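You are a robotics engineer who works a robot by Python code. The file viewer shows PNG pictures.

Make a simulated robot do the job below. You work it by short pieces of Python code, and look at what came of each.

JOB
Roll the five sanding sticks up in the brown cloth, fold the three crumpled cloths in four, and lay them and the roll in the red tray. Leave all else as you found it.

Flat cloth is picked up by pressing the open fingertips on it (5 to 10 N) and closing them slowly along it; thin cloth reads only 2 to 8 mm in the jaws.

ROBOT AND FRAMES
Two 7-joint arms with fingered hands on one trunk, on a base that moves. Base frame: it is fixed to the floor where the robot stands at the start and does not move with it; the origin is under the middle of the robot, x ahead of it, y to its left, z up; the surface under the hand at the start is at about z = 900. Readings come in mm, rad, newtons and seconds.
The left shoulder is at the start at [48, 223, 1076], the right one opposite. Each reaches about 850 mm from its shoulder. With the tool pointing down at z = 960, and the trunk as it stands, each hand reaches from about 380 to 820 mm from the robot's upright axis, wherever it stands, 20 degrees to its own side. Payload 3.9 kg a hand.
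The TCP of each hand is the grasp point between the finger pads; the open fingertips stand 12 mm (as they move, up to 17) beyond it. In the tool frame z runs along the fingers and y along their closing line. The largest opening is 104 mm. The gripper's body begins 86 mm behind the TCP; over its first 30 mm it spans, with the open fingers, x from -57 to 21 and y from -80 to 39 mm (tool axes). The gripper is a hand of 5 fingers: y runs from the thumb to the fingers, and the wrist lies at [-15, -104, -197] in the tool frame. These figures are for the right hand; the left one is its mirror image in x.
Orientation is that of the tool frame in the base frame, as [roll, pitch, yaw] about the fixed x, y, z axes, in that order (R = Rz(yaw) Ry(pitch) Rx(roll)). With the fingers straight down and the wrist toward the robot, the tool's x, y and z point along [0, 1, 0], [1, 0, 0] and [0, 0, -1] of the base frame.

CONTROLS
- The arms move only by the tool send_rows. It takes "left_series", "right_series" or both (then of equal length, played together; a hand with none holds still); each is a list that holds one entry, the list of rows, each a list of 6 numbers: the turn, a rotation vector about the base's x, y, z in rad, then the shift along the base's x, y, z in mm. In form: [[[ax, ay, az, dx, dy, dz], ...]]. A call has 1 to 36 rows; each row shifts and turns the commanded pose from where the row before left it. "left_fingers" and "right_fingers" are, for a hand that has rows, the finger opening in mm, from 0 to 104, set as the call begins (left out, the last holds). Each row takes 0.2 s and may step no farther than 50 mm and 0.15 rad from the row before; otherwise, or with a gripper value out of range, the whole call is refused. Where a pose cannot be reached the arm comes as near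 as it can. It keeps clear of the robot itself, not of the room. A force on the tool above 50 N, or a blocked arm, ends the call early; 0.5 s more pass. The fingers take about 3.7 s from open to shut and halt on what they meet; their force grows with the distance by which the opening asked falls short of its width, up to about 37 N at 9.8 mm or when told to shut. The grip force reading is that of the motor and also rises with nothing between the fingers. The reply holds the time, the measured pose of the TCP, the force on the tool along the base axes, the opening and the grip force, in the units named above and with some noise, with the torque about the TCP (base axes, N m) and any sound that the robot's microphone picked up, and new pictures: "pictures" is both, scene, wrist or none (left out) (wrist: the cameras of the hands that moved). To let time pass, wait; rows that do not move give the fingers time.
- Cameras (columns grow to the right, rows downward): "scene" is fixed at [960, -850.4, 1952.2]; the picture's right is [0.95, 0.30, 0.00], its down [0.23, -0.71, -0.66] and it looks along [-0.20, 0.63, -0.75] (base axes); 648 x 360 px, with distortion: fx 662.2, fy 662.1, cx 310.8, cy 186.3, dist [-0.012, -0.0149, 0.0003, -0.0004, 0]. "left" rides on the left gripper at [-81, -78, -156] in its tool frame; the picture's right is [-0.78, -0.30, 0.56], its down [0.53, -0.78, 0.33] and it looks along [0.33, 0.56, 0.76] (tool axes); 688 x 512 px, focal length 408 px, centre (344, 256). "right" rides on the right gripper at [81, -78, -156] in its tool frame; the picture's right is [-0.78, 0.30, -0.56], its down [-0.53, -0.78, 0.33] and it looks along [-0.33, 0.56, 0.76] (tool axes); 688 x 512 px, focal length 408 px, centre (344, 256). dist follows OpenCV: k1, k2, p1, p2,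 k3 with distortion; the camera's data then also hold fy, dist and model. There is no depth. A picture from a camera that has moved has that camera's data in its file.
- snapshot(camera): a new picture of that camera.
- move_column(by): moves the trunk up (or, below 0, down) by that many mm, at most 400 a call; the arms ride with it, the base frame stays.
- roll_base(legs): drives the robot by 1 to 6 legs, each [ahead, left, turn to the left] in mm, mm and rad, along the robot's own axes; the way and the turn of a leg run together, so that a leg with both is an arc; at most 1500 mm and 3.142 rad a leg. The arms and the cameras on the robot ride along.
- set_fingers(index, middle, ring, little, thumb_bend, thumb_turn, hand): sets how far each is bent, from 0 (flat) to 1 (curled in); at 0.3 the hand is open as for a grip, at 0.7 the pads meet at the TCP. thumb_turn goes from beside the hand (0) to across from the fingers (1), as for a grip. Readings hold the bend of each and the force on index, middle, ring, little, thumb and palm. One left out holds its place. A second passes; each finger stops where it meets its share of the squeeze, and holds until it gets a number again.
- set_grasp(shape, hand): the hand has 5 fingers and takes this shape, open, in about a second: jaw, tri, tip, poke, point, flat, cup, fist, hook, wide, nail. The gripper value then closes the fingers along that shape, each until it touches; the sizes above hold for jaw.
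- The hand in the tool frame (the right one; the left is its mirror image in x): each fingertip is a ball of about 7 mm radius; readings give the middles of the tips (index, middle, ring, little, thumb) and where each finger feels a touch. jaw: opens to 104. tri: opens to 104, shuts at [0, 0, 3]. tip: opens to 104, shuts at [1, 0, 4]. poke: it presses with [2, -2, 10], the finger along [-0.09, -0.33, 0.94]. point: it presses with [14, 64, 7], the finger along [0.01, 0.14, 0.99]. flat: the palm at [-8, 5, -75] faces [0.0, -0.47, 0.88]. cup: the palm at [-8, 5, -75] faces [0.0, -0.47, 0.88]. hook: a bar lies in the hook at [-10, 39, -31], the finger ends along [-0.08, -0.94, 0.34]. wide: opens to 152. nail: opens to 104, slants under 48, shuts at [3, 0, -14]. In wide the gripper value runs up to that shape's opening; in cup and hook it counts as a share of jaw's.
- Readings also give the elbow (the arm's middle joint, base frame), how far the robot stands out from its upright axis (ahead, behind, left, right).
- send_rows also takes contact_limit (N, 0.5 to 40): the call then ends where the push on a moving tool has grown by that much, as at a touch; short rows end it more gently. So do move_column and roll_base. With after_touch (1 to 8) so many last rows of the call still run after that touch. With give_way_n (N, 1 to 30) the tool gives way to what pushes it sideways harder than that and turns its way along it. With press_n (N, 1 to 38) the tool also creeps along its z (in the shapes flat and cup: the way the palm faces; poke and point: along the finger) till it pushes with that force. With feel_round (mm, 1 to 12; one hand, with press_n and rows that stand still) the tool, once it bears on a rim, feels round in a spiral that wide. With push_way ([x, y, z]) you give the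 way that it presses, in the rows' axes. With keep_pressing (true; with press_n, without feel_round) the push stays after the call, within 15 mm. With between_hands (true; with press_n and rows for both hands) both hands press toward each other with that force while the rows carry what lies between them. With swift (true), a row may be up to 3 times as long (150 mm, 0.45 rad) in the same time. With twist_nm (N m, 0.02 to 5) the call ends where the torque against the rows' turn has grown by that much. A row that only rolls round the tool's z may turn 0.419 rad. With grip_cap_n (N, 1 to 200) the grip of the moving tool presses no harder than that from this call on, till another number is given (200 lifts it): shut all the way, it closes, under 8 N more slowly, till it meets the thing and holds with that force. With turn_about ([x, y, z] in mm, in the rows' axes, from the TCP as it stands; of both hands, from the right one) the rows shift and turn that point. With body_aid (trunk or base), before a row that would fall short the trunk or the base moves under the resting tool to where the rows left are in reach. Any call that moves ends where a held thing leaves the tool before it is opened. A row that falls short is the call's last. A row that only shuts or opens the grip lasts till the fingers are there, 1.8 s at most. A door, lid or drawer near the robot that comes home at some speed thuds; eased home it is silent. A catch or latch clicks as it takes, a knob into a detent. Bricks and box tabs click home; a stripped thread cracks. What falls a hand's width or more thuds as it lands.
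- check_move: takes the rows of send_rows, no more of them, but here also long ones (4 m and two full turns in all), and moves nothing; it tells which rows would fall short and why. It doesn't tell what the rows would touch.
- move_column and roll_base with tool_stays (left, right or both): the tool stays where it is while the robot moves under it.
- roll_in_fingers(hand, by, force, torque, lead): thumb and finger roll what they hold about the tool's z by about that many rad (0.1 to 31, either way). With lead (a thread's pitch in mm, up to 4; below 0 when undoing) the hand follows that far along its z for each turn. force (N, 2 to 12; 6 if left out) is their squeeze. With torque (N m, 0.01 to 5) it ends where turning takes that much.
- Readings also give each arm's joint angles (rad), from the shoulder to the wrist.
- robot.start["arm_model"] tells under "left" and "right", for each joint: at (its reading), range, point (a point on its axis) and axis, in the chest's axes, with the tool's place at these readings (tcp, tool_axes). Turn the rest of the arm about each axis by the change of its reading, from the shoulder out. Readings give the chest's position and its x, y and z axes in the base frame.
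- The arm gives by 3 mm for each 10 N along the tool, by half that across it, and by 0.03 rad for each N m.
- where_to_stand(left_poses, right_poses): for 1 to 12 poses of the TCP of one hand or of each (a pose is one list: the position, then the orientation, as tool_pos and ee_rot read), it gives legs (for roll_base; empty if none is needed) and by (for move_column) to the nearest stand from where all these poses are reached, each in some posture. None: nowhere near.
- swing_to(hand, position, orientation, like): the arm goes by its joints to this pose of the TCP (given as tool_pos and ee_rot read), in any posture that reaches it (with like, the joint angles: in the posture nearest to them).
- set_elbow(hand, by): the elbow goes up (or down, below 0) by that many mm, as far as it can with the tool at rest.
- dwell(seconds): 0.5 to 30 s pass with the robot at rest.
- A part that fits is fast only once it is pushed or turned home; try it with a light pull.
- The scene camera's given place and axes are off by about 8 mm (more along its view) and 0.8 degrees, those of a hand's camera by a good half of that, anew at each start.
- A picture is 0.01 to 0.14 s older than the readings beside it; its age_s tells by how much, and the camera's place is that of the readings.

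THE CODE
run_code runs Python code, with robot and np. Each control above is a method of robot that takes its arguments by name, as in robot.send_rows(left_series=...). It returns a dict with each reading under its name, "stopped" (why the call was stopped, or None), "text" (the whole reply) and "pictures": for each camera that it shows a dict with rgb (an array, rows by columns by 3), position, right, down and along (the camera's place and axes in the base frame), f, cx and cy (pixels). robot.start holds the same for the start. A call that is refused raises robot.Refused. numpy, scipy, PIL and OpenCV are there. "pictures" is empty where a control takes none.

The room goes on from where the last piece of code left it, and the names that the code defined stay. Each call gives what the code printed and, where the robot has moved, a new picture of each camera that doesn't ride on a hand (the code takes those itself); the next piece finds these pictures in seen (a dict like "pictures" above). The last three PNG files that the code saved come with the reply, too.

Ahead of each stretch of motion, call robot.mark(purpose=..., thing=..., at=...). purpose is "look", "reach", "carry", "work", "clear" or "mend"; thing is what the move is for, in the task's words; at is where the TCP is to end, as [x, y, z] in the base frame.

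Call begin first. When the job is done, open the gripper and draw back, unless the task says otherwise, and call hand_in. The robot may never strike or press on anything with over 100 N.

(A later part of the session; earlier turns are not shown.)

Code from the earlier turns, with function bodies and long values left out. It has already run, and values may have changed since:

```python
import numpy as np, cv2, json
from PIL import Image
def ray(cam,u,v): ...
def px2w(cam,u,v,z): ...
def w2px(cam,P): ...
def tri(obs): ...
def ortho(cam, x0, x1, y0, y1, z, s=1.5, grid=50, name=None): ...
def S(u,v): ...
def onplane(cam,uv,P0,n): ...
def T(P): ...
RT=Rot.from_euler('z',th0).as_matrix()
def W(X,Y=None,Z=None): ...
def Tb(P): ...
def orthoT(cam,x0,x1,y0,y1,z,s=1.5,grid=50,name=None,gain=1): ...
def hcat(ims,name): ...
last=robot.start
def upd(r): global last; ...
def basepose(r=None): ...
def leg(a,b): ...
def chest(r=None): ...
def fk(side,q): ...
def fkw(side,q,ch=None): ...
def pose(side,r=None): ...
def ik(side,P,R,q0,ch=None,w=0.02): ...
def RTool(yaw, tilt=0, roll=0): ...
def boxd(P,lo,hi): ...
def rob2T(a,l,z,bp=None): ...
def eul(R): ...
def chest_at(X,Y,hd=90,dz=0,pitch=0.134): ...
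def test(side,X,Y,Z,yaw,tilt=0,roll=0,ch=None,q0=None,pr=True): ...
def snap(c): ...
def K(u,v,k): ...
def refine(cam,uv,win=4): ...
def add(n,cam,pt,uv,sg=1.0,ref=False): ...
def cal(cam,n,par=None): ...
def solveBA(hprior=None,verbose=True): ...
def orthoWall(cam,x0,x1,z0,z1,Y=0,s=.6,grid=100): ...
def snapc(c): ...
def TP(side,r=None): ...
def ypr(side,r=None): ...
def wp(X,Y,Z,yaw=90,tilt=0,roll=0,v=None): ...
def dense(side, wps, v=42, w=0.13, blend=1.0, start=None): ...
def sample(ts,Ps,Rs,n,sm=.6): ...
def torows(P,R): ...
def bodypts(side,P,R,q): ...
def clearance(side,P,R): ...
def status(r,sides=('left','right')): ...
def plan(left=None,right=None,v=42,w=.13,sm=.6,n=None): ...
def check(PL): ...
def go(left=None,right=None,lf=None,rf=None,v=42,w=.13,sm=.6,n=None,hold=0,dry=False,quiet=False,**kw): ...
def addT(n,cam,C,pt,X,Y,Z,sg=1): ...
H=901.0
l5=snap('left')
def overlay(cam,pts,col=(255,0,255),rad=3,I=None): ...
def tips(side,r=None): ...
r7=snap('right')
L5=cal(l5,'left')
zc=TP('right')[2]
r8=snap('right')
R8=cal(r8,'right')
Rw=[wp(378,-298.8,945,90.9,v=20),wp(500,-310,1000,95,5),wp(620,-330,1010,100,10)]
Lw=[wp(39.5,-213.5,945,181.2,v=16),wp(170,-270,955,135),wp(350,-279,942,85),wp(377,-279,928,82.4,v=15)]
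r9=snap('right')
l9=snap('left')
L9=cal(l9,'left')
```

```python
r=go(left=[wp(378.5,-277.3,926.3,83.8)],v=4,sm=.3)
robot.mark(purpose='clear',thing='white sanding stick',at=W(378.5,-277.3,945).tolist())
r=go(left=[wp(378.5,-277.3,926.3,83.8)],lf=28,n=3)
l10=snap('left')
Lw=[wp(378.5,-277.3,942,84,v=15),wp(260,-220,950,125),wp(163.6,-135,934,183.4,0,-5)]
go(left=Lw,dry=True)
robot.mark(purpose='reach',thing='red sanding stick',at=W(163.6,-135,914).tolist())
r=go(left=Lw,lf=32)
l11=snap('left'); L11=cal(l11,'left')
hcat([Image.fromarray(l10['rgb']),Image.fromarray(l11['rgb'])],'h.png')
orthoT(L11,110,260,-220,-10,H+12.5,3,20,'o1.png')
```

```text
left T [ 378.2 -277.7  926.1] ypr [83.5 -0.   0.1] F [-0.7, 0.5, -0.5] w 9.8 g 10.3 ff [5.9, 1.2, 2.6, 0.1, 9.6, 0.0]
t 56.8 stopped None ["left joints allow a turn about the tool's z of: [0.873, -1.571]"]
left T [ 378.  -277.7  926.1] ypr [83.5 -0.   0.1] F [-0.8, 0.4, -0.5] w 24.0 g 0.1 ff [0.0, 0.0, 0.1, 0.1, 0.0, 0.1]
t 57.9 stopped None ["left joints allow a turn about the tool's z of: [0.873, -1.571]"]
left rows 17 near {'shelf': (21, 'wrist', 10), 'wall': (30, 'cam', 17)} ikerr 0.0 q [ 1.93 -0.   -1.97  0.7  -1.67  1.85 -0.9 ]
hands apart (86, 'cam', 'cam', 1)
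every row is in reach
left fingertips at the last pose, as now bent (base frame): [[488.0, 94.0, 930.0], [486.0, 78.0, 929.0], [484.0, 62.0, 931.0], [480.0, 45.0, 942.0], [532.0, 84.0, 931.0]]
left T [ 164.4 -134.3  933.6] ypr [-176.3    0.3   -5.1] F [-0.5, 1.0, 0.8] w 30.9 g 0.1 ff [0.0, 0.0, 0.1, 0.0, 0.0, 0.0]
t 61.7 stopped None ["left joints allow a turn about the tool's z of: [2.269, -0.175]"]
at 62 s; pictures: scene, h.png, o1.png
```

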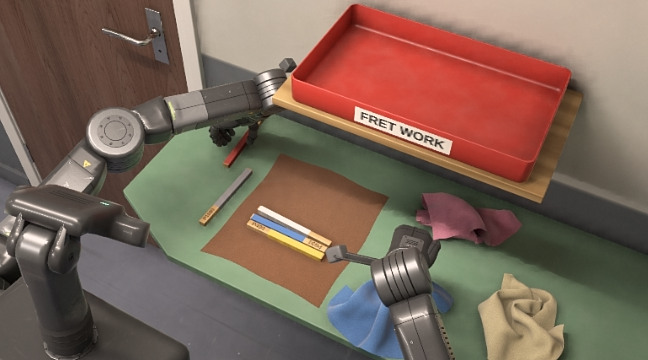

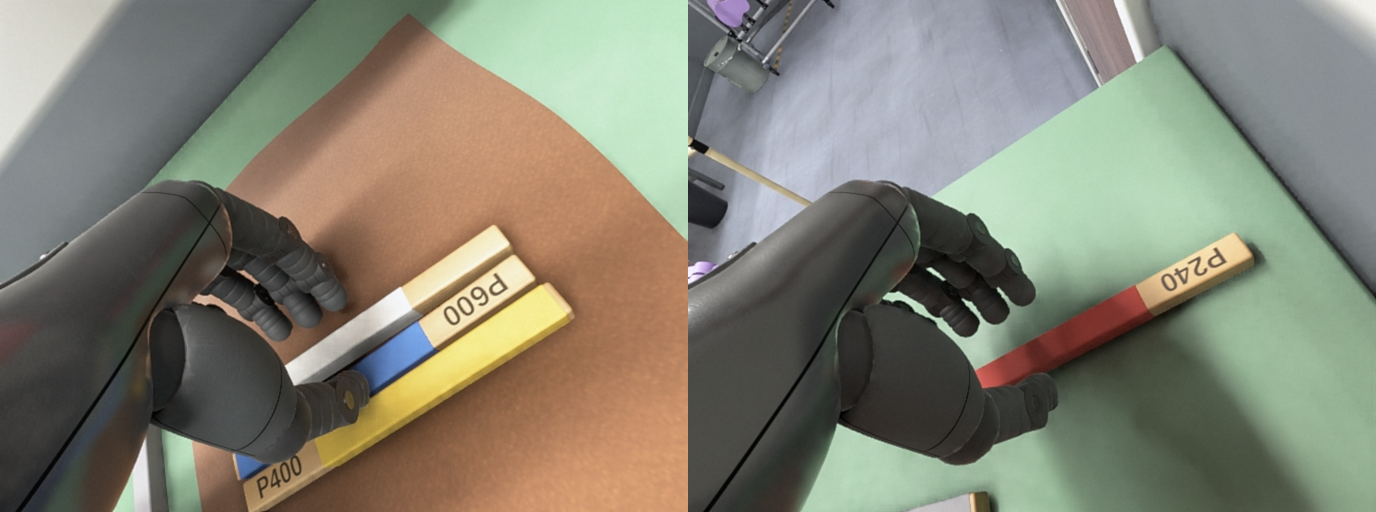

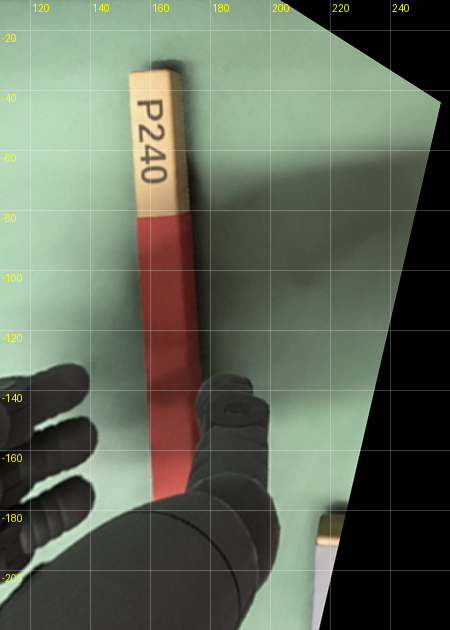

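```python
r=go(left=[wp(165,-135,913.8,183.4,0,-5)],v=8,sm=.3)
r=go(left=[wp(165,-135,913.8,183.4,0,-5)],lf=0,grip_cap_n=10,n=2,hold=1); print(r['left_fingertips'])
l12=snap('left'); L12=cal(l12,'left')
hcat([Image.fromarray(l12['rgb']),orthoT(L12,110,260,-220,-10,H+12.5,2.4,20)],'h.png')
```

```text
left T [ 164.4 -134.7  913.9] ypr [-1.764e+02 -1.000e-01 -5.300e+00] F [-0.4, 1.0, 1.1] w 30.9 g 0.0 ff [0.0, 0.0, 0.0, 0.0, 0.1, 0.0]
t 62.9 stopped None ["left joints allow a turn about the tool's z of: [2.269, -0.175]"]
left T [ 165.2 -135.1  914.2] ypr [-176.9   -0.2   -4.8] F [-0.7, 1.3, 1.5] w 8.4 g 5.3 ff [0.5, 0.6, 0.2, 0.0, 1.3, 0.0]
t 64.0 stopped None ["left joints allow a turn about the tool's z of: [2.269, -0.175]"]
[[-6.5, 10.9, 4.7], [10.6, 10.9, 4.3], [26.9, 9.3, 0.7], [42.9, 10.4, -11.5], [0.0, -16.6, 3.7]]
at 64 s; pictures: scene, h.png
```

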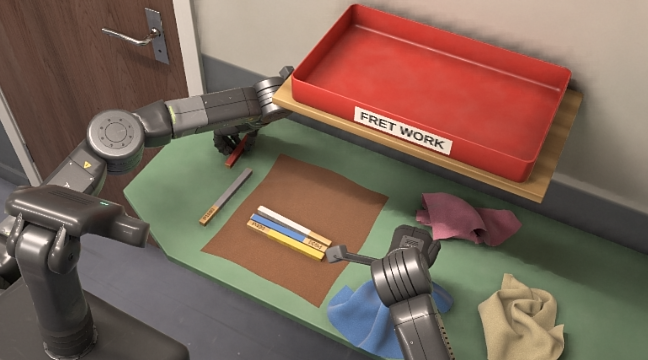

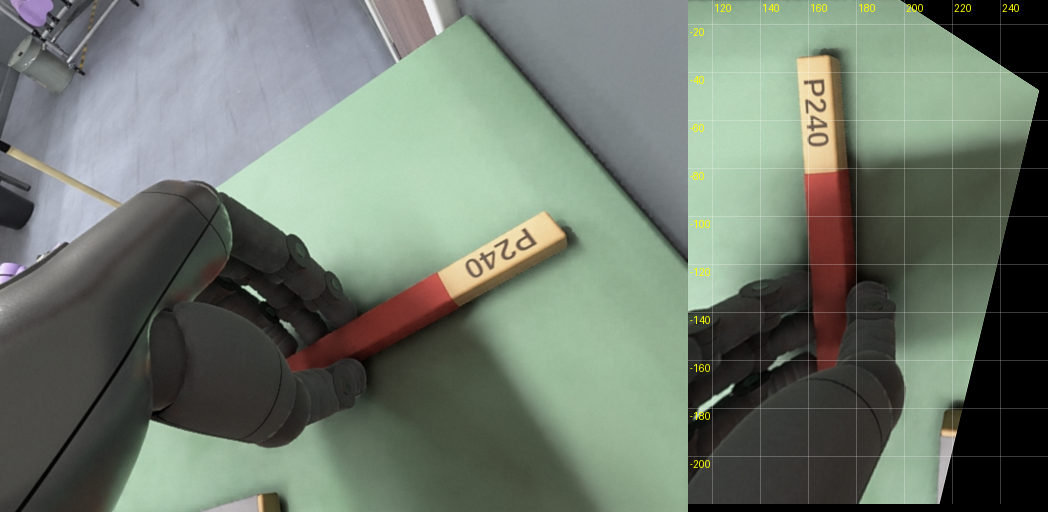

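```python
s=robot.snapshot(camera='left'); print([k for k in s.keys()][:40]); 
print(s.get('left_fingertips'),s.get('left_finger forces'))
L12=cal(s['pictures']['left'],'left')
hcat([Image.fromarray(L12['rgb']),orthoT(L12,110,260,-220,-10,H+12.5,2.4,20)],'h.png')
```

```text
['stopped', 'text', 'taken', 'pictures']
None None
at 64 s; pictures: h.png
```

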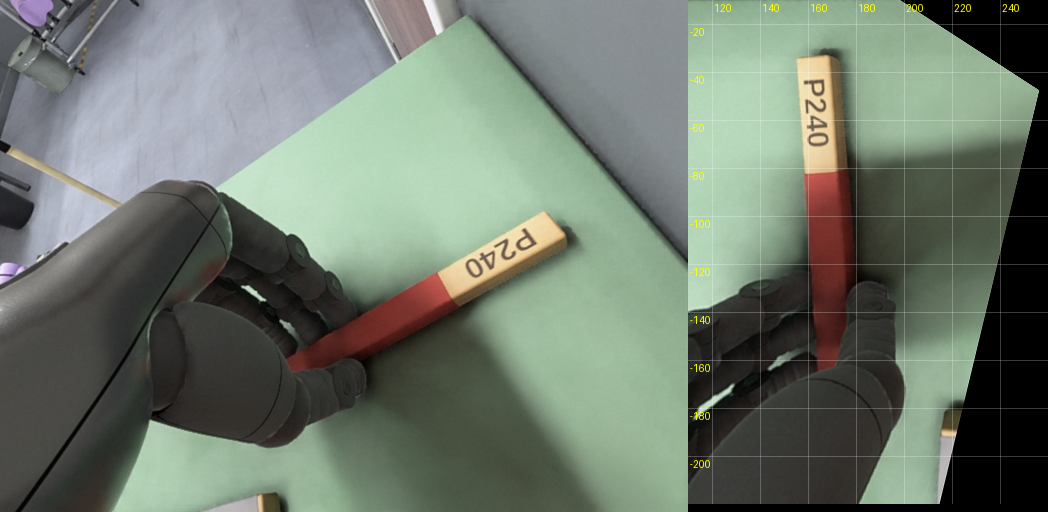

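```python
robot.mark(purpose='carry',thing='red sanding stick',at=W(179,-291,915).tolist())
r=go(left=[wp(165,-135,915,183.2,0,-5,v=.6),wp(165,-138,924,183,0,-5,v=8),wp(175,-270,924,174,0,-5),wp(179,-291,917,173,0,-5,v=15)])
print(r['left_fingertips'])
l13=snap('left'); L13=cal(l13,'left')
hcat([Image.fromarray(l13['rgb']),orthoT(L13,130,280,-380,-170,H+14,2.4,20)],'h.png')
```

```text
left T [ 179.3 -292.   917.1] ypr [173.1   0.2  -5.1] F [-0.8, 1.3, 0.6] w 8.4 g 10.3 ff [7.3, 0.9, 2.3, 0.0, 10.4, 0.0]
t 66.4 stopped None ["left joints allow a turn about the tool's z of: [2.269, -3.84]"]
[[-5.2, 10.2, 5.0], [10.7, 11.0, 3.5], [28.2, 7.7, 1.0], [42.1, 6.8, -13.3], [0.4, -15.5, 2.1]]
at 66 s; pictures: scene, h.png
```

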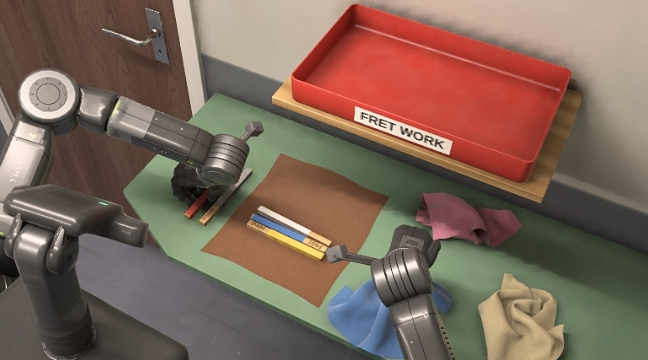

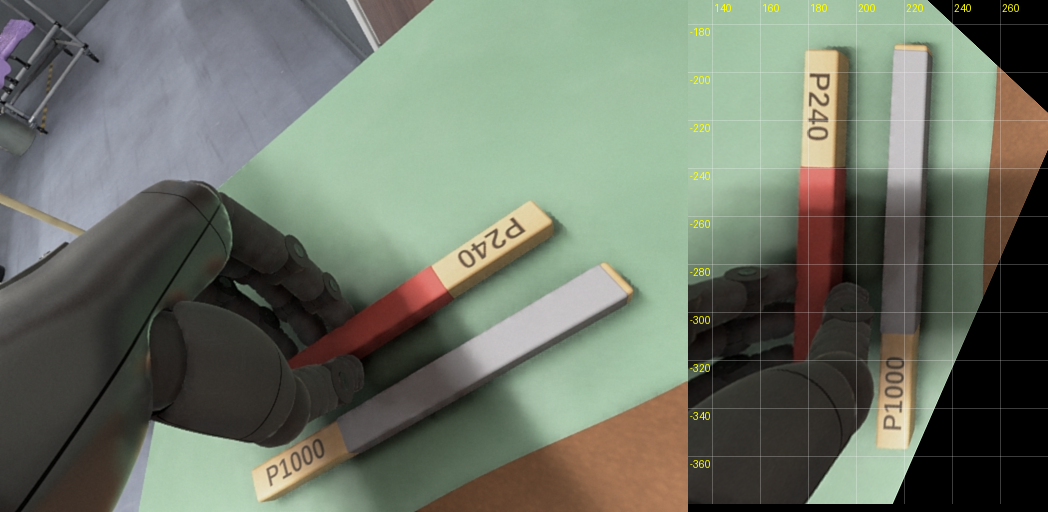

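```python
r=go(left=[wp(179.3,-291,914.3,173,0,-5)],n=2,quiet=True)
r=go(left=[wp(179.3,-291,914.3,173,0,-5)],lf=20,n=1)
robot.mark(purpose='reach',thing='red and grey sanding sticks',at=W(200,-274,913.3).tolist())
r=go(left=[wp(179.3,-291,930,173,0,-5)],v=10,sm=.3,quiet=True)
r=go(left=[wp(201,-274,930,177.3,0,0,v=5)],lf=58,n=7,sm=.3)
r=go(left=[wp(201,-274,913.3,177.3,0,0)],v=7,sm=.3,contact_limit=3)
if not r['stopped']:
    r=go(left=[wp(201,-274,913.3,177.3,0,0)],lf=0,grip_cap_n=10,n=2,hold=5); print(r['left_fingertips'])
l14=snap('left'); L14=cal(l14,'left')
hcat([Image.fromarray(l14['rgb']),orthoT(L14,130,280,-380,-170,H+12.7,2.4,20)],'h.png')
```

```text
left T [ 179.4 -291.3  915. ] ypr [173.1  -0.5  -4.9] F [-0.6, 0.9, 0.7] w 12.4 g 0.0 ff [0.1, 0.1, 0.0, 0.0, 0.0, 0.0]
t 68.0 stopped None ["left joints allow a turn about the tool's z of: [2.269, -3.84]"]
left T [ 201.  -273.9  929.8] ypr [ 1.774e+02 -1.000e-01 -1.000e-01] F [-0.7, 1.0, 0.8] w 58.2 g 0.0 ff [0.0, 0.0, 0.1, 0.1, 0.0, 0.1]
t 70.8 stopped None ["left joints allow a turn about the tool's z of: [2.443, -3.665]"]
left T [ 201.  -274.1  913.2] ypr [ 1.774e+02 -0.000e+00 -1.000e-01] F [-0.6, 1.3, 1.0] w 58.2 g 0.0 ff [0.1, 0.0, 0.0, 0.1, 0.1, 0.0]
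t 72.0 stopped None ["left joints allow a turn about the tool's z of: [2.443, -3.84]"]
left T [ 201.2 -274.1  913.6] ypr [ 1.773e+02 -1.000e-01 -1.000e-01] F [-0.7, 1.3, 1.0] w 24.4 g 10.6 ff [2.6, 2.0, 1.1, 0.0, 5.8, 0.0]
t 73.9 stopped None ["left joints allow a turn about the tool's z of: [2.443, -3.84]"]
[[-6.3, 19.2, 3.9], [11.0, 19.0, 3.8], [28.7, 18.3, 0.5], [42.9, 15.5, -11.7], [-0.6, -21.8, 3.2]]
at 74 s; pictures: scene, h.png
```

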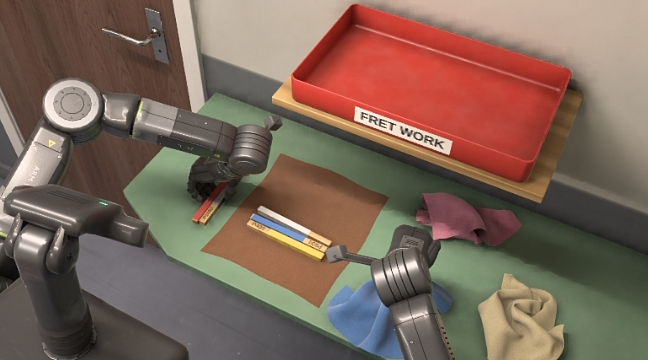

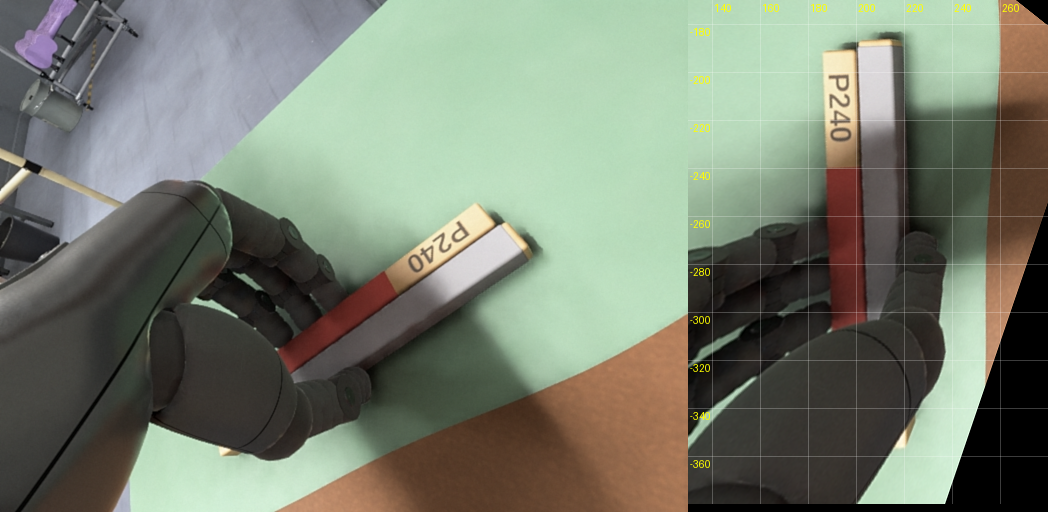

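```python
robot.mark(purpose='carry',thing='red and grey sanding sticks',at=W(377,-297,928).tolist())
Lw=[wp(201.2,-274,914.5,177.3,v=.8),wp(202,-274,938,177,v=14),wp(350,-295,944,95),wp(377,-297,934,85.3,v=15)]
go(left=Lw,dry=True)
r=go(left=Lw); print(r['left_fingertips'])
l15=snap('left'); L15=cal(l15,'left')
Image.fromarray(l15['rgb']).save('h.png')
hcat([orthoT(L15,270,490,-350,-230,H+13.7,3,20),orthoT(L15,270,490,-350,-230,TP('left')[2]+.2,3,20)],'o1.png')
```

```text
left rows 18 near {'shelf': (34, 'wrist', 4)} ikerr 0.0 q [ 2.15  0.12 -1.87  1.75 -1.84  1.25 -1.5 ]
hands apart (75, 'cam', 'cam', 17)
every row is in reach
left fingertips at the last pose, as now bent (base frame): [[698.0, -95.0, 929.0], [681.0, -91.0, 929.0], [665.0, -89.0, 933.0], [650.0, -87.0, 945.0], [682.0, -133.0, 930.0]]
left T [ 376.7 -296.3  933.3] ypr [85.3 -0.3  0.3] F [-1.1, 0.8, -0.9] w 23.2 g 9.7 ff [5.0, 3.3, 1.8, 0.0, 10.1, 0.0]
t 79.5 stopped None ["left joints allow a turn about the tool's z of: [1.047, -1.571]"]
[[-6.3, 19.2, 3.9], [11.0, 19.0, 3.8], [27.4, 18.0, -0.5], [42.9, 15.5, -11.7], [-0.6, -21.8, 3.2]]
at 80 s; pictures: scene, h.png, o1.png
```

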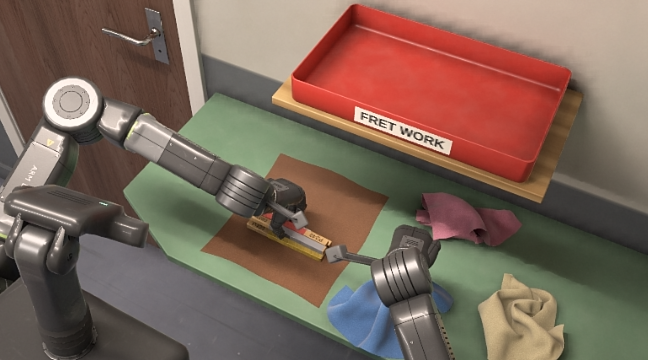

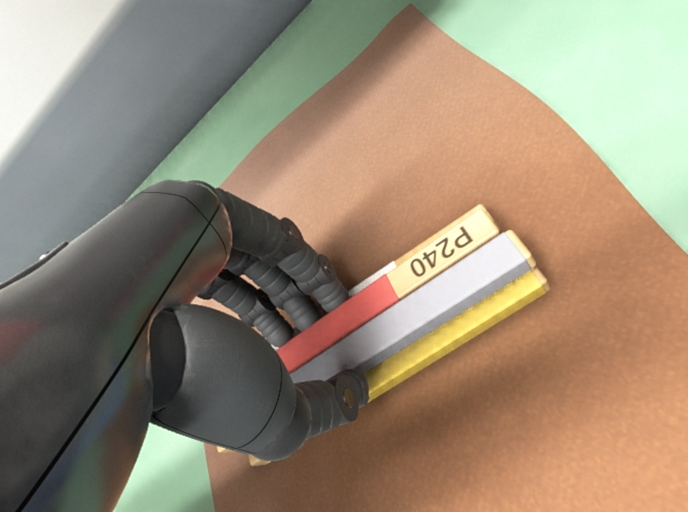

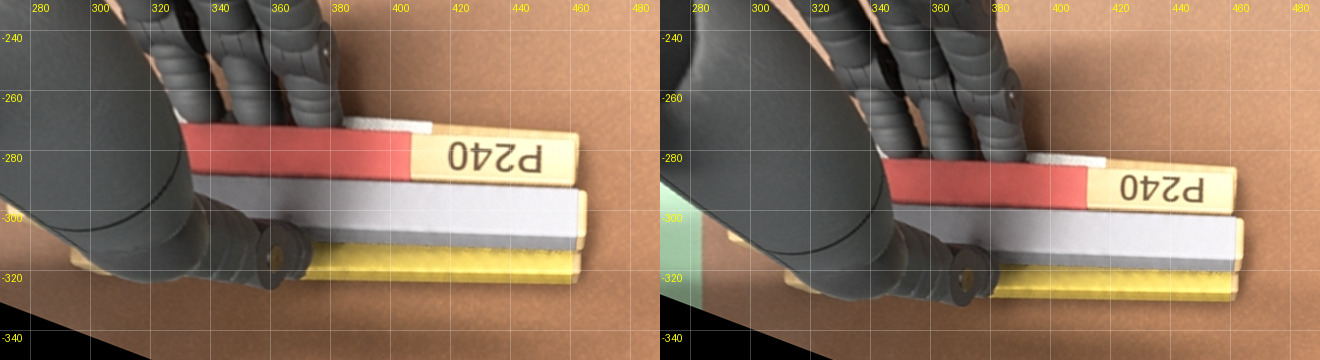

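```python
r=go(left=[wp(376.7,-297.5,926,86)],v=3,sm=.3,contact_limit=2)
zc=TP('left')[2]
robot.mark(purpose='clear',thing='red and grey sanding sticks',at=W(290,-380,950).tolist())
r=go(left=[wp(376.7,-297.5,zc+.5,86)],lf=36,n=2)
Lw=[wp(376.7,-297.5,948,86,v=14),wp(272,-385,955,90,0,-10)]
Rw=[wp(560,-370,1000,92,0,5),wp(484,-385,965,90,0,10)]
go(left=Lw,right=Rw,dry=True)
l16=snap('left'); Image.fromarray(l16['rgb']).save('h.png')
for s_,a in (('left',(272,-395,912,90,0,-10)),('right',(484,-395,912,90,0,10)),('left',(272,-270,935,90,-30,-10)),('right',(484,-270,935,90,-30,10))): test(s_,*a)
```

```text
left T [ 376.8 -297.   927.9] ypr [85.9  0.4  0.2] F [-1.3, 0.5, 0.6] w 23.6 g 9.7 ff [6.3, 3.3, 1.7, 0.0, 10.4, 0.1]
t 83.6 stopped stopped in row 4 (left hand): the force on the tool changed by as much as was asked; the commanded pose now lies on the row's line, as far along as the tool got ["left joints allow a turn about the tool's z of: [1.047, -1.745]", "stopped in row 4 (left hand): the force on the tool changed by as much as was asked; the commanded pose now lies on the row's line, as far along as the tool got"]
left T [ 376.4 -298.   928.1] ypr [85.9 -0.1  0. ] F [-1.0, 0.5, 0.3] w 30.6 g 0.0 ff [0.8, 0.0, 0.1, 0.1, 0.0, 0.0]
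t 84.7 stopped None ["left joints allow a turn about the tool's z of: [1.047, -1.745]"]
left rows 7 near {} ikerr 0.0 q [ 2.23  0.55 -1.82  2.31 -1.9   1.29 -1.23]
right rows 7 near {} ikerr 0.0 q [ 1.52  1.07 -1.01  2.42 -1.92  1.58 -1.82]
hands apart (34, 'cam', 'cam', 3)
every row is in reach
left fingertips at the last pose, as now bent (base frame): [[579.0, -155.0, 952.0], [562.0, -154.0, 949.0], [545.0, -150.0, 949.0], [529.0, -145.0, 959.0], [563.0, -207.0, 952.0]]
right fingertips at the last pose, as now bent (base frame): [[780.0, -194.0, 961.0], [791.0, -227.0, 1010.0], [808.0, -234.0, 1016.0], [819.0, -237.0, 1020.0], [770.0, -247.0, 963.0]]
left (272, -395, 912, 90, 0, -10) [ 2.13  0.53 -1.87  2.37 -2.06  1.31 -1.12] err 0.0 0.0 elbow [ -65. -464. 1192.] wrist [ 223. -499. 1104.]
right (484, -395, 912, 90, 0, 10) [ 1.36  1.11 -1.06  2.49 -2.1   1.5  -1.79] err 0.0 0.0 elbow [ 814. -585. 1030.] wrist [ 533. -499. 1104.]
left (272, -270, 935, 90, -30, -10) [ 1.95  0.41 -1.69  1.46 -1.39  1.39 -2.  ] err 0.0 0.0 elbow [ -29. -434. 1148.] wrist [ 223. -265. 1153.]
right (484, -270, 935, 90, -30, 10) [ 1.6   0.7  -1.17  1.54 -1.66  1.71 -2.24] err 0.0 0.0 elbow [ 726. -477. 1056.] wrist [ 533. -265. 1153.]
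at 85 s; pictures: scene, h.png
```

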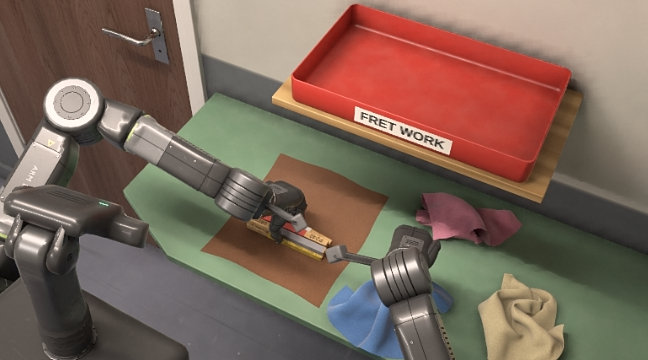

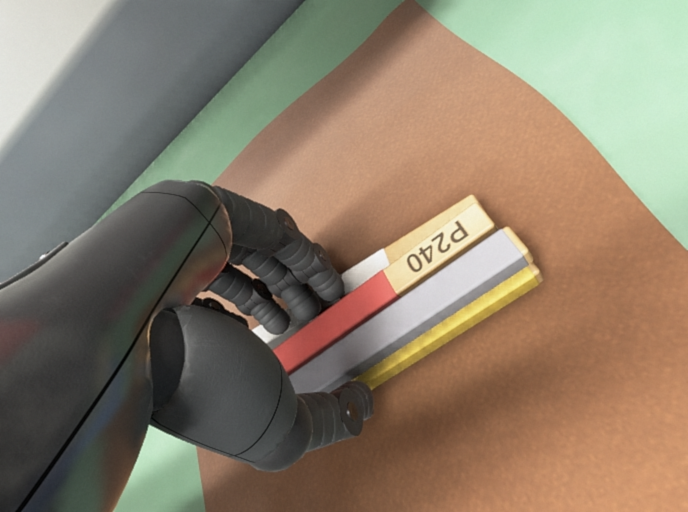

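```python
r=go(left=[wp(376.4,-298,945,86,v=12),wp(340,-310,960,88,0,-5)])
robot.mark(purpose='reach',thing='near edge of the brown cloth',at=W(272,-392,935).tolist())
r=upd(robot.roll_base(legs=[[-55,0,0]])); print(basepose())
r=upd(robot.set_grasp(shape='tip',hand='left'))
Lw=[wp(272,-390,932,90,0,-10)]
Rw=[wp(540,-390,995,92,0,6),wp(482,-390,965,90,0,10),wp(482,-390,932,90,0,10)]
go(left=Lw,right=Rw,dry=True)
r=go(left=Lw,right=Rw,lf=24,rf=24,n=14); print(r['left_fingertips'],r['right_fingertips'])
def both(name='h.png'):
    global Lc,Rc
    Lc=snapc('left'); Rc=snapc('right'); hcat([Image.fromarray(Lc['rgb']),Image.fromarray(Rc['rgb'])],name)
both()
hcat([orthoT(Lc,220,420,-460,-240,H+1,2.6,20),orthoT(Rc,340,540,-460,-240,H+1,2.6,20)],'o1.png')
```

```text
left T [ 340.8 -309.5  960.7] ypr [88.3 -0.  -5.3] F [-1.0, 0.3, -0.5] w 36.8 g 0.1 ff [0.0, 0.1, 0.0, 0.1, 0.1, 0.0]
t 86.5 stopped None ["left joints allow a turn about the tool's z of: [1.047, -5.411]"]
[ 298.44973253 -840.87022016    1.56349556]
left rows 7 near {} ikerr 0.0 q [ 2.15  0.54 -1.88  2.17 -1.98  1.21 -1.32]
right rows 7 near {} ikerr 0.0 q [ 1.44  1.01 -1.08  2.27 -2.06  1.48 -1.91]
hands apart (41, 'cam', 'cam', 4)
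every row is in reach
left fingertips at the last pose, as now bent (base frame): [[579.0, -128.0, 930.0], [550.0, -185.0, 975.0], [532.0, -187.0, 980.0], [521.0, -186.0, 982.0], [556.0, -243.0, 930.0]]
right fingertips at the last pose, as now bent (base frame): [[777.0, -198.0, 928.0], [788.0, -232.0, 977.0], [805.0, -238.0, 983.0], [816.0, -242.0, 987.0], [767.0, -252.0, 930.0]]
left T [ 271.6 -390.   931.9] ypr [89.8 -0.1 -9.9] F [-0.7, 0.4, -0.3] w 25.5 g 0.1 ff [0.1, 0.0, 0.0, 0.0, 0.0, 0.0]
right T [ 482.  -390.9  932. ] ypr [90.2 -0.1 10. ] F [-0.1, -0.2, 0.4] w 21.8 g 0.0 ff [0.0, 0.0, 0.0, 0.1, 0.1, 0.1]
t 92.5 stopped None ["left joints allow a turn about the tool's z of: [1.047, -5.236]", "right joints allow a turn about the tool's z of: [5.411, -0.698]"]
[[0.2, 19.2, 3.9], [9.2, -4.0, -46.8], [25.2, -7.5, -54.6], [36.2, -7.5, -62.1], [-0.3, -19.7, 3.9]] [[-0.2, 18.9, 3.8], [-9.5, -4.4, -47.2], [-24.7, -7.1, -55.1], [-37.1, -7.7, -61.2], [0.6, -20.0, 2.8]]
at 92 s; pictures: scene, h.png, o1.png
```

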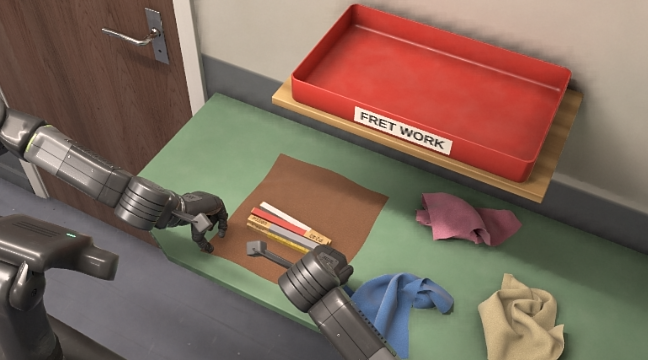

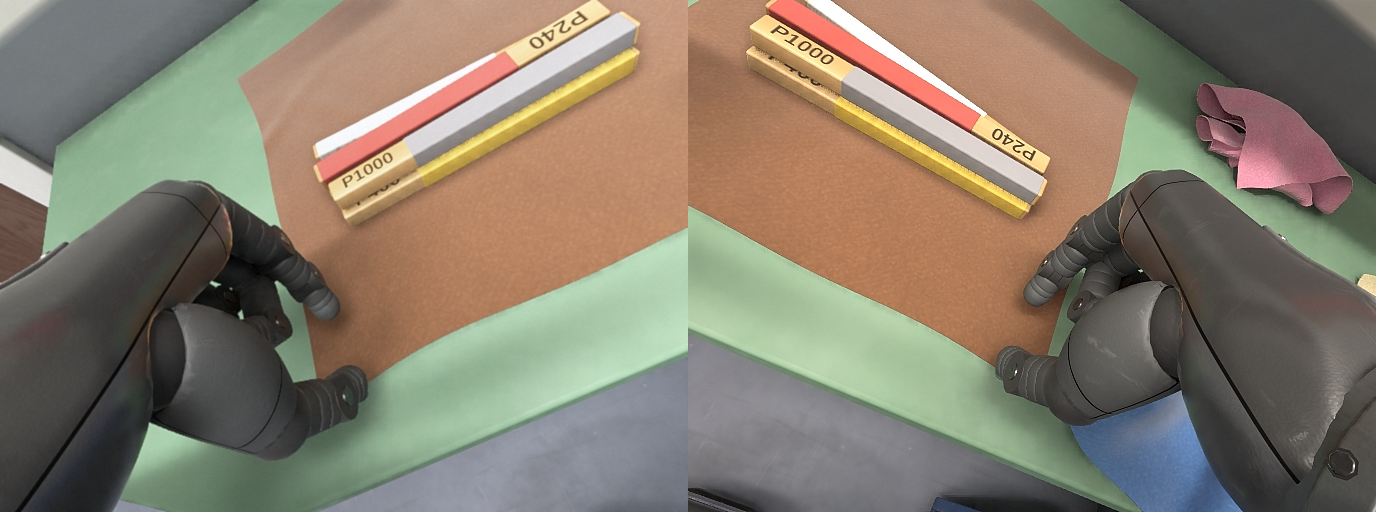

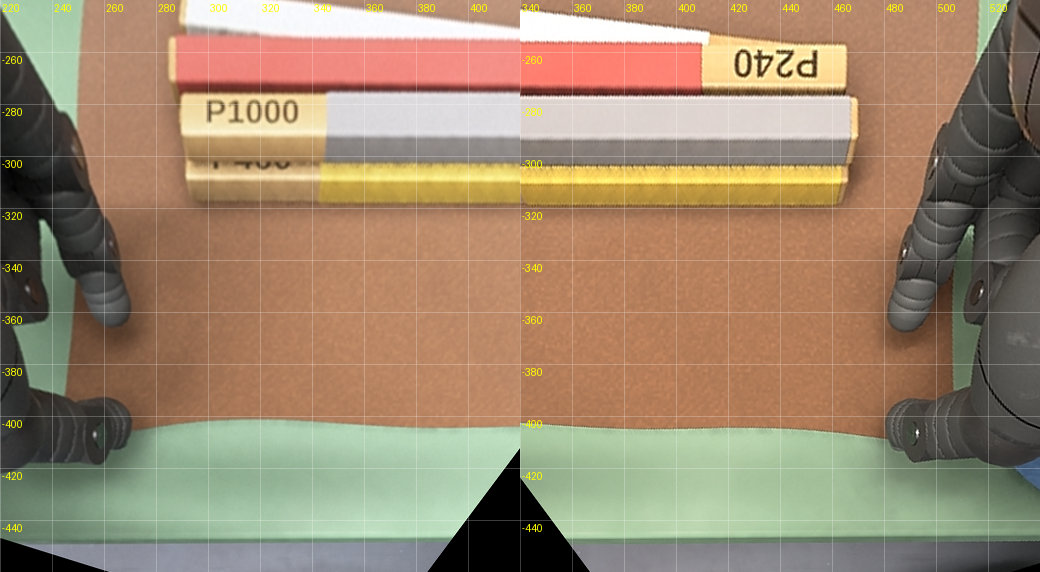

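```python
r=go(left=[wp(272,-386,914.5,90,0,-10)],right=[wp(482,-390,914.5,90,0,10)],lf=19,rf=19,v=8,sm=.3)
robot.mark(purpose='work',thing='near edge of the brown cloth',at=W(272,-380,912).tolist())
Z=[0.]*6
r=upd(robot.send_rows(left_series=[[Z]*3],right_series=[[Z]*3],press_n=6)); status(r)
print(r['left_fingertips'],r['right_fingertips'])
both()
```

```text
left T [ 271.5 -386.5  914.9] ypr [ 90.1   0.1 -10. ] F [-0.7, 0.3, -0.5] w 17.2 g 0.0 ff [0.0, 0.1, 0.1, 0.0, 0.1, 0.1]
right T [ 481.8 -390.1  913.9] ypr [89.9 -0.1  9.9] F [-0.1, -0.2, 0.3] w 17.8 g 0.1 ff [0.0, 0.1, 0.1, 0.0, 0.0, 0.0]
t 93.7 stopped None ["left joints allow a turn about the tool's z of: [0.873, -5.236]", "right joints allow a turn about the tool's z of: [5.411, -0.698]"]
left T [ 272.5 -386.9  912.2] ypr [ 90.1   0.2 -10.1] F [-2.0, 0.0, 7.9] w 20.1 g 0.1 ff [0.1, 0.0, 0.1, 0.0, 7.6, 0.0]
right T [ 481.3 -390.4  912.1] ypr [89.8  0.1  9.9] F [0.6, -0.1, 6.7] w 19.6 g 0.2 ff [0.0, 0.0, 0.0, 0.0, 3.8, 0.0]
t 94.8 stopped None ["left joints allow a turn about the tool's z of: [0.873, -5.236]", "right joints allow a turn about the tool's z of: [5.411, -0.698]"]
[[-0.1, 15.6, 3.9], [9.2, -4.0, -46.8], [25.2, -7.5, -54.6], [36.2, -7.5, -62.1], [0.9, -17.0, 3.4]] [[0.0, 17.0, 3.9], [-9.5, -4.4, -47.2], [-24.7, -7.1, -55.1], [-35.3, -7.8, -62.0], [0.4, -16.2, 3.1]]
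at 95 s; pictures: scene, h.png
```

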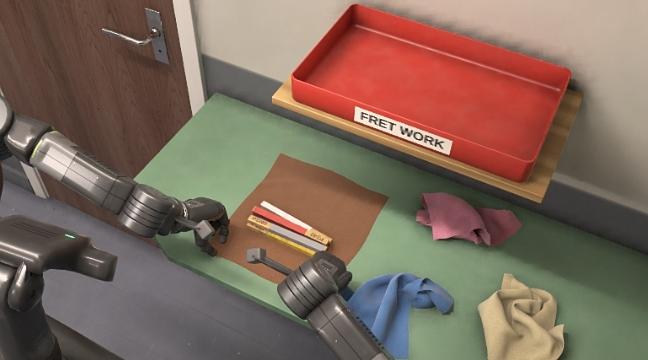

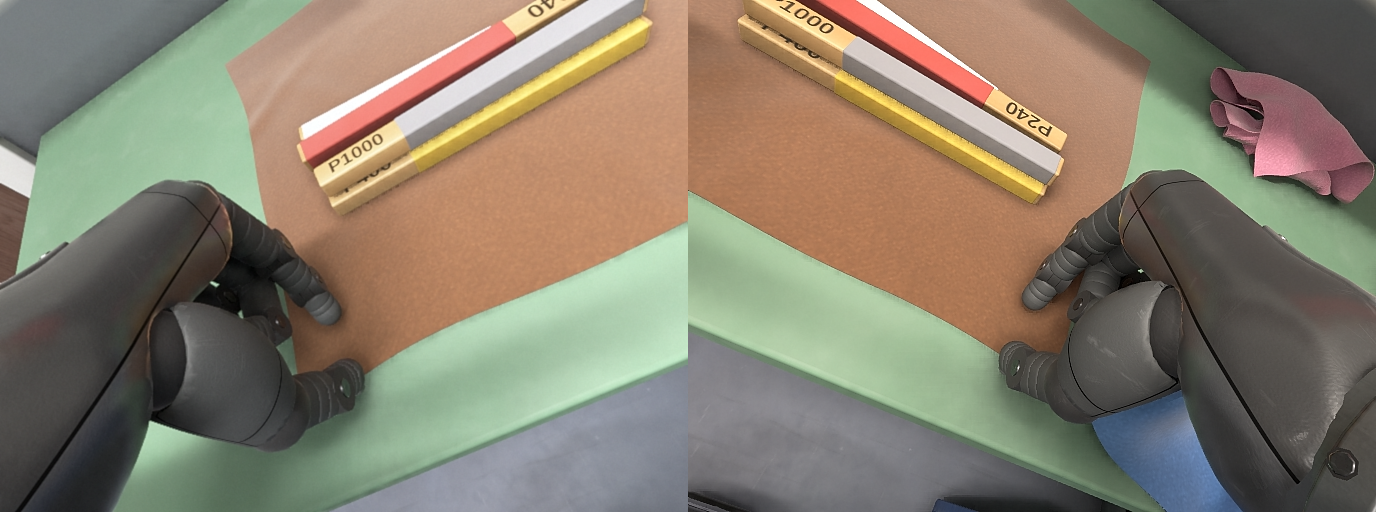

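```python
def rowsfor(side,dtilt=0,d=(0,0,0),n=1):
    p,R=pose(side); rv=R@np.array([-np.radians(dtilt),0,0]); dd=RT@np.array(d,float)
    return [list(map(float,np.r_[rv/n,dd/n]))]*n
r=upd(robot.send_rows(left_series=[rowsfor('left',-2)+[Z]*2],right_series=[rowsfor('right',-2)+[Z]*2],press_n=6)); status(r)
r=upd(robot.send_rows(left_series=[[Z]*6],right_series=[[Z]*6],press_n=6,left_fingers=0,right_fingers=0,grip_cap_n=20)); status(r)
print(r['left_fingertips'],r['right_fingertips'])
both()
```

```text
left T [ 272.8 -385.6  912.4] ypr [ 90.   -1.5 -10.3] F [-1.7, 0.0, 5.9] w 17.7 g 0.2 ff [0.4, 0.0, 0.0, 0.0, 0.0, 0.1]
right T [ 481.4 -389.9  912.3] ypr [90.3 -1.5  9.9] F [-0.5, 0.4, 4.4] w 20.2 g 0.1 ff [0.1, 0.0, 0.1, 0.0, 0.1, 0.0]
t 95.9 stopped None ["left joints allow a turn about the tool's z of: [0.873, -5.236]", "right joints allow a turn about the tool's z of: [5.411, -0.698]"]
left T [ 273.4 -385.9  912.1] ypr [ 90.   -1.7 -10.4] F [0.4, 0.0, 6.9] w 0.0 g 20.0 ff [0.0, 0.0, 0.0, 0.0, 0.0, 0.1]
right T [ 480.4 -390.5  912.4] ypr [90.3 -1.6 10. ] F [-1.4, 0.8, 6.0] w 0.0 g 19.9 ff [0.0, 0.0, 0.0, 0.0, 0.0, 0.1]
t 99.0 stopped None ["left joints allow a turn about the tool's z of: [0.873, -5.236]", "right joints allow a turn about the tool's z of: [5.411, -0.698]"]
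[[-3.8, 2.1, 4.8], [9.2, -3.2, -57.7], [24.3, -5.8, -66.0], [37.2, -6.6, -71.1], [3.3, -5.0, 3.4]] [[2.0, 2.2, 3.7], [-8.2, -2.4, -58.5], [-24.9, -5.0, -65.1], [-36.7, -4.9, -70.7], [-2.0, -3.6, 3.5]]
at 99 s; pictures: scene, h.png
```

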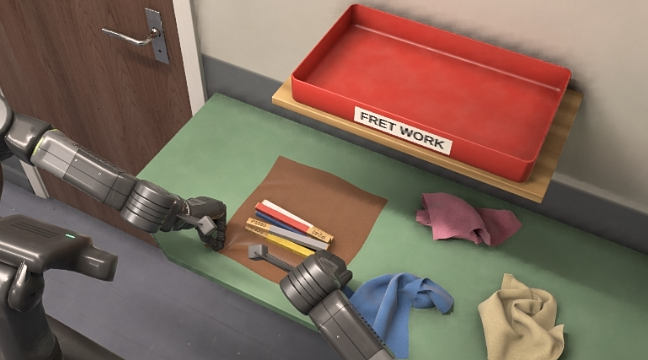

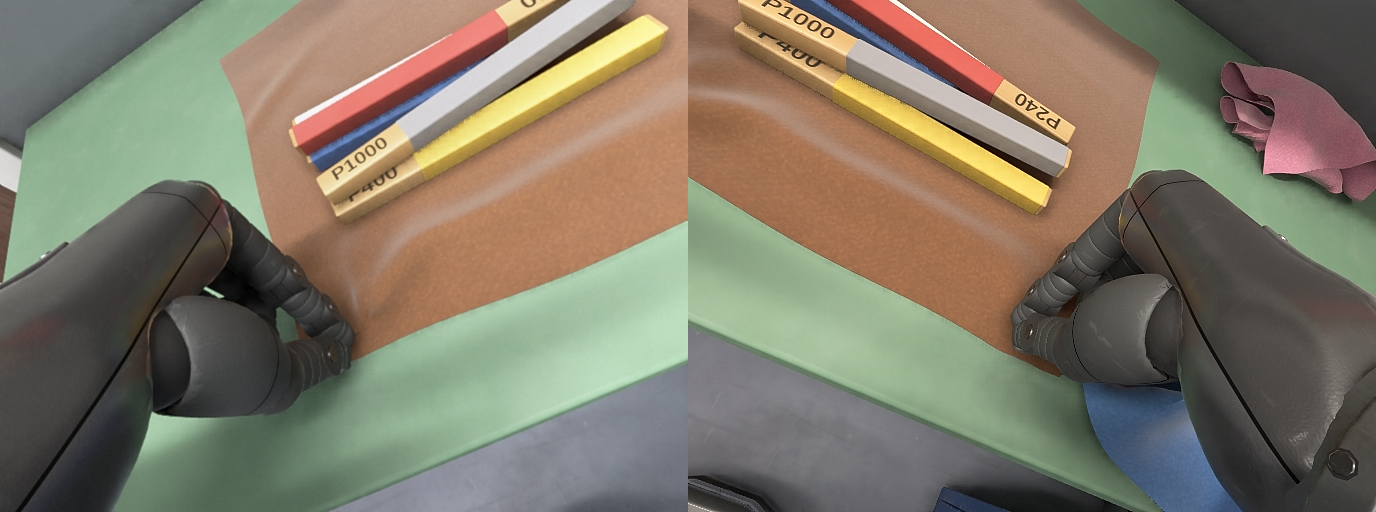

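```python
def crop(cam,u0,v0,u1,v1,k=3,gain=1.0):
    a=cam['rgb'][v0:v1,u0:u1].astype(float)
    if gain!=1: a=255*(a/255)**(1/gain)
    return Image.fromarray(a.clip(0,255).astype(np.uint8)).resize((int((u1-u0)*k),int((v1-v0)*k)),Image.BICUBIC)
hcat([crop(Lc,250,240,450,420,3.4,1.4),crop(Rc,240,240,440,420,3.4,1.4)],'z.png')
print(last['text'])
```

```text
time_s: 99.0
left_tool_pos: [568.8, -181.2, 912.1]
left_ee_rot: [-3.111, 0.181, 2.959]
left_contact_force: [0.4, 0.0, 6.9]
left_mean force: [0.36, 0.13, 5.96]
left_moment: [-0.08, -0.14, -0.08]
left_width: 0.0
left_finger_force: 20.0
left_shape: tip
left_bend: [0.71, 1.0, 1.0, 1.0, 0.7, 1.0]
left_finger forces: [0.0, 0.0, 0.0, 0.0, 0.0, 0.1]
left_fingertips: [[-3.8, 2.1, 4.8], [9.2, -3.2, -57.7], [24.3, -5.8, -66.0], [37.2, -6.6, -71.1], [3.3, -5.0, 3.4]]
left_joint angles: [2.093, 0.538, -1.885, 2.136, -2.004, 1.187, -1.339]
left_elbow: [207.0, -247.0, 1181.0]
right_tool_pos: [771.3, -224.5, 912.4]
right_ee_rot: [-3.113, -0.175, 2.953]
right_contact_force: [-1.4, 0.8, 6.0]
right_mean force: [-1.67, -0.16, 6.12]
right_moment: [-0.04, -0.02, -0.02]
right_width: 0.0
right_finger_force: 19.9
right_shape: tip
right_bend: [0.7, 1.0, 1.0, 1.0, 0.7, 1.0]
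right_finger forces: [0.0, 0.0, 0.0, 0.0, 0.0, 0.1]
right_fingertips: [[2.0, 2.2, 3.7], [-8.2, -2.4, -58.5], [-24.9, -5.0, -65.1], [-36.7, -4.9, -70.7], [-2.0, -3.6, 3.5]]
right_joint angles: [1.381, 1.002, -1.077, 2.257, -2.084, 1.464, -1.927]
right_elbow: [1038.0, -501.0, 1025.0]
left joints allow a turn about the tool's z of: [0.873, -5.236]
right joints allow a turn about the tool's z of: [5.411, -0.698]
trunk travel left (down, up): [-198.0, 193.0]
robot x, y, heading: [508.2, -632.7, 1.375]
stands out: [500.0, 420.0, 440.0, 560.0]
chest position: [514.7, -625.4, 1081.6]
chest axes: [[0.1927, 0.9721, -0.1338], [-0.9809, 0.1946, 0.0006], [0.0266, 0.1311, 0.991]]
at 99 s; pictures: z.png
```

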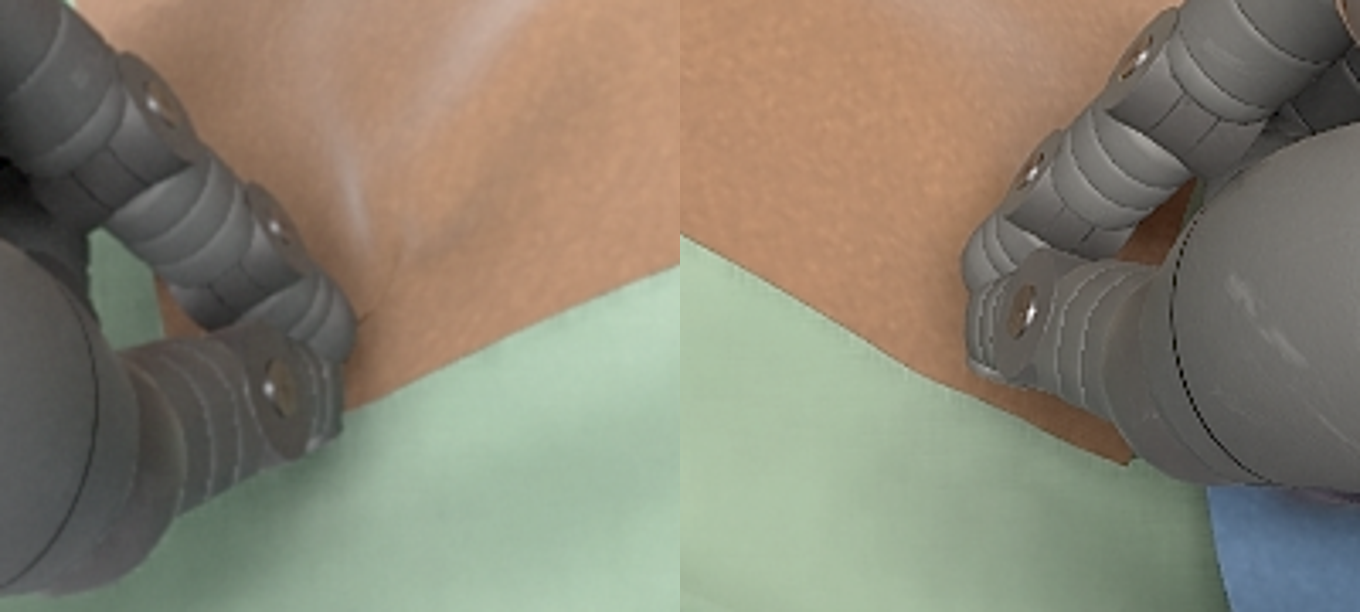

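```python
pl,pr_=TP('left'),TP('right')
r=go(left=[wp(pl[0],pl[1]+3,927,90,-2,-10)],right=[wp(pr_[0],pr_[1]+3,927,90,-2,10)],v=6,sm=.3)
both()
```

```text
left T [ 272.9 -383.   923.9] ypr [90.  -2.3 -9.7] F [-0.9, 0.2, -0.6] w 0.0 g 5.1 ff [0.0, 0.0, 0.0, 0.0, 0.0, 0.0]
right T [ 480.9 -387.   924. ] ypr [89.8 -2.2  9.9] F [-0.2, 0.0, 0.2] w 0.0 g 3.0 ff [0.0, 0.0, 0.0, 0.0, 0.1, 0.0]
t 100.5 stopped None ["left joints allow a turn about the tool's z of: [1.047, -5.236]", "right joints allow a turn about the tool's z of: [5.411, -0.698]"]
at 101 s; pictures: scene, h.png
```

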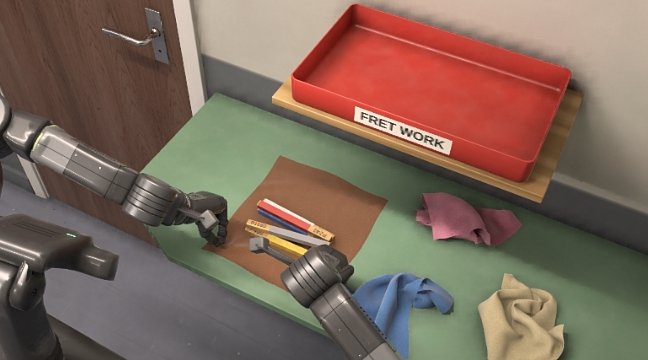

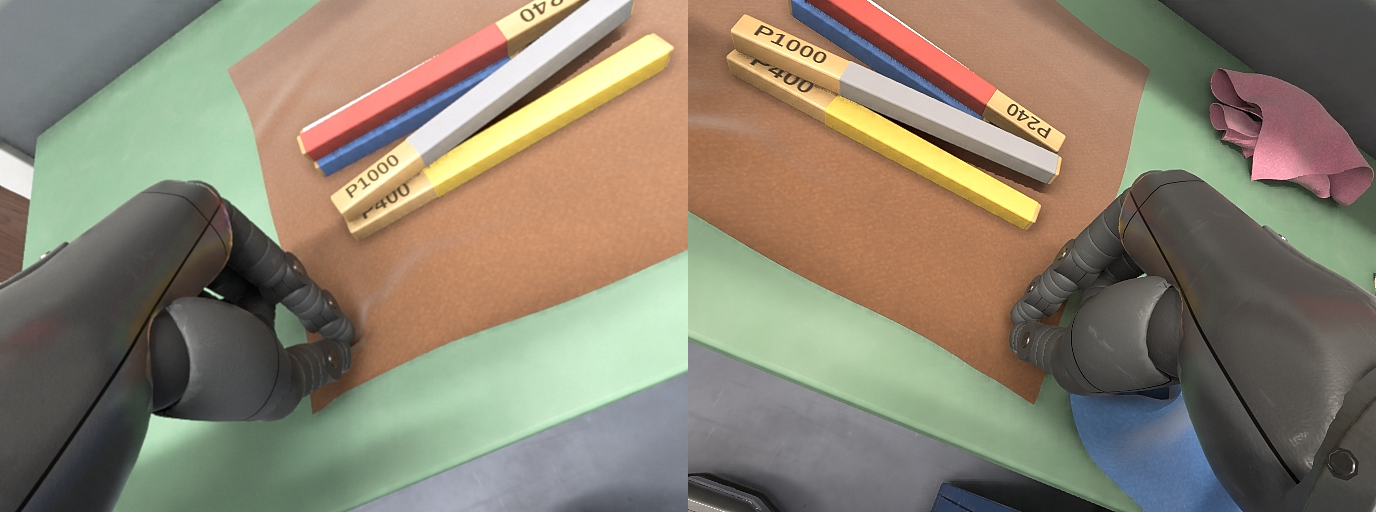

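```python
hcat([orthoT(Lc,220,480,-460,-220,H+1,2.6,20),orthoT(Rc,280,540,-460,-220,H+1,2.6,20)],'o1.png')
hcat([crop(Lc,250,240,450,440,3.2,1.4),crop(Rc,500,50,688,220,3.6,1.2)],'z.png')
```

```text
at 101 s; pictures: o1.png, z.png
```

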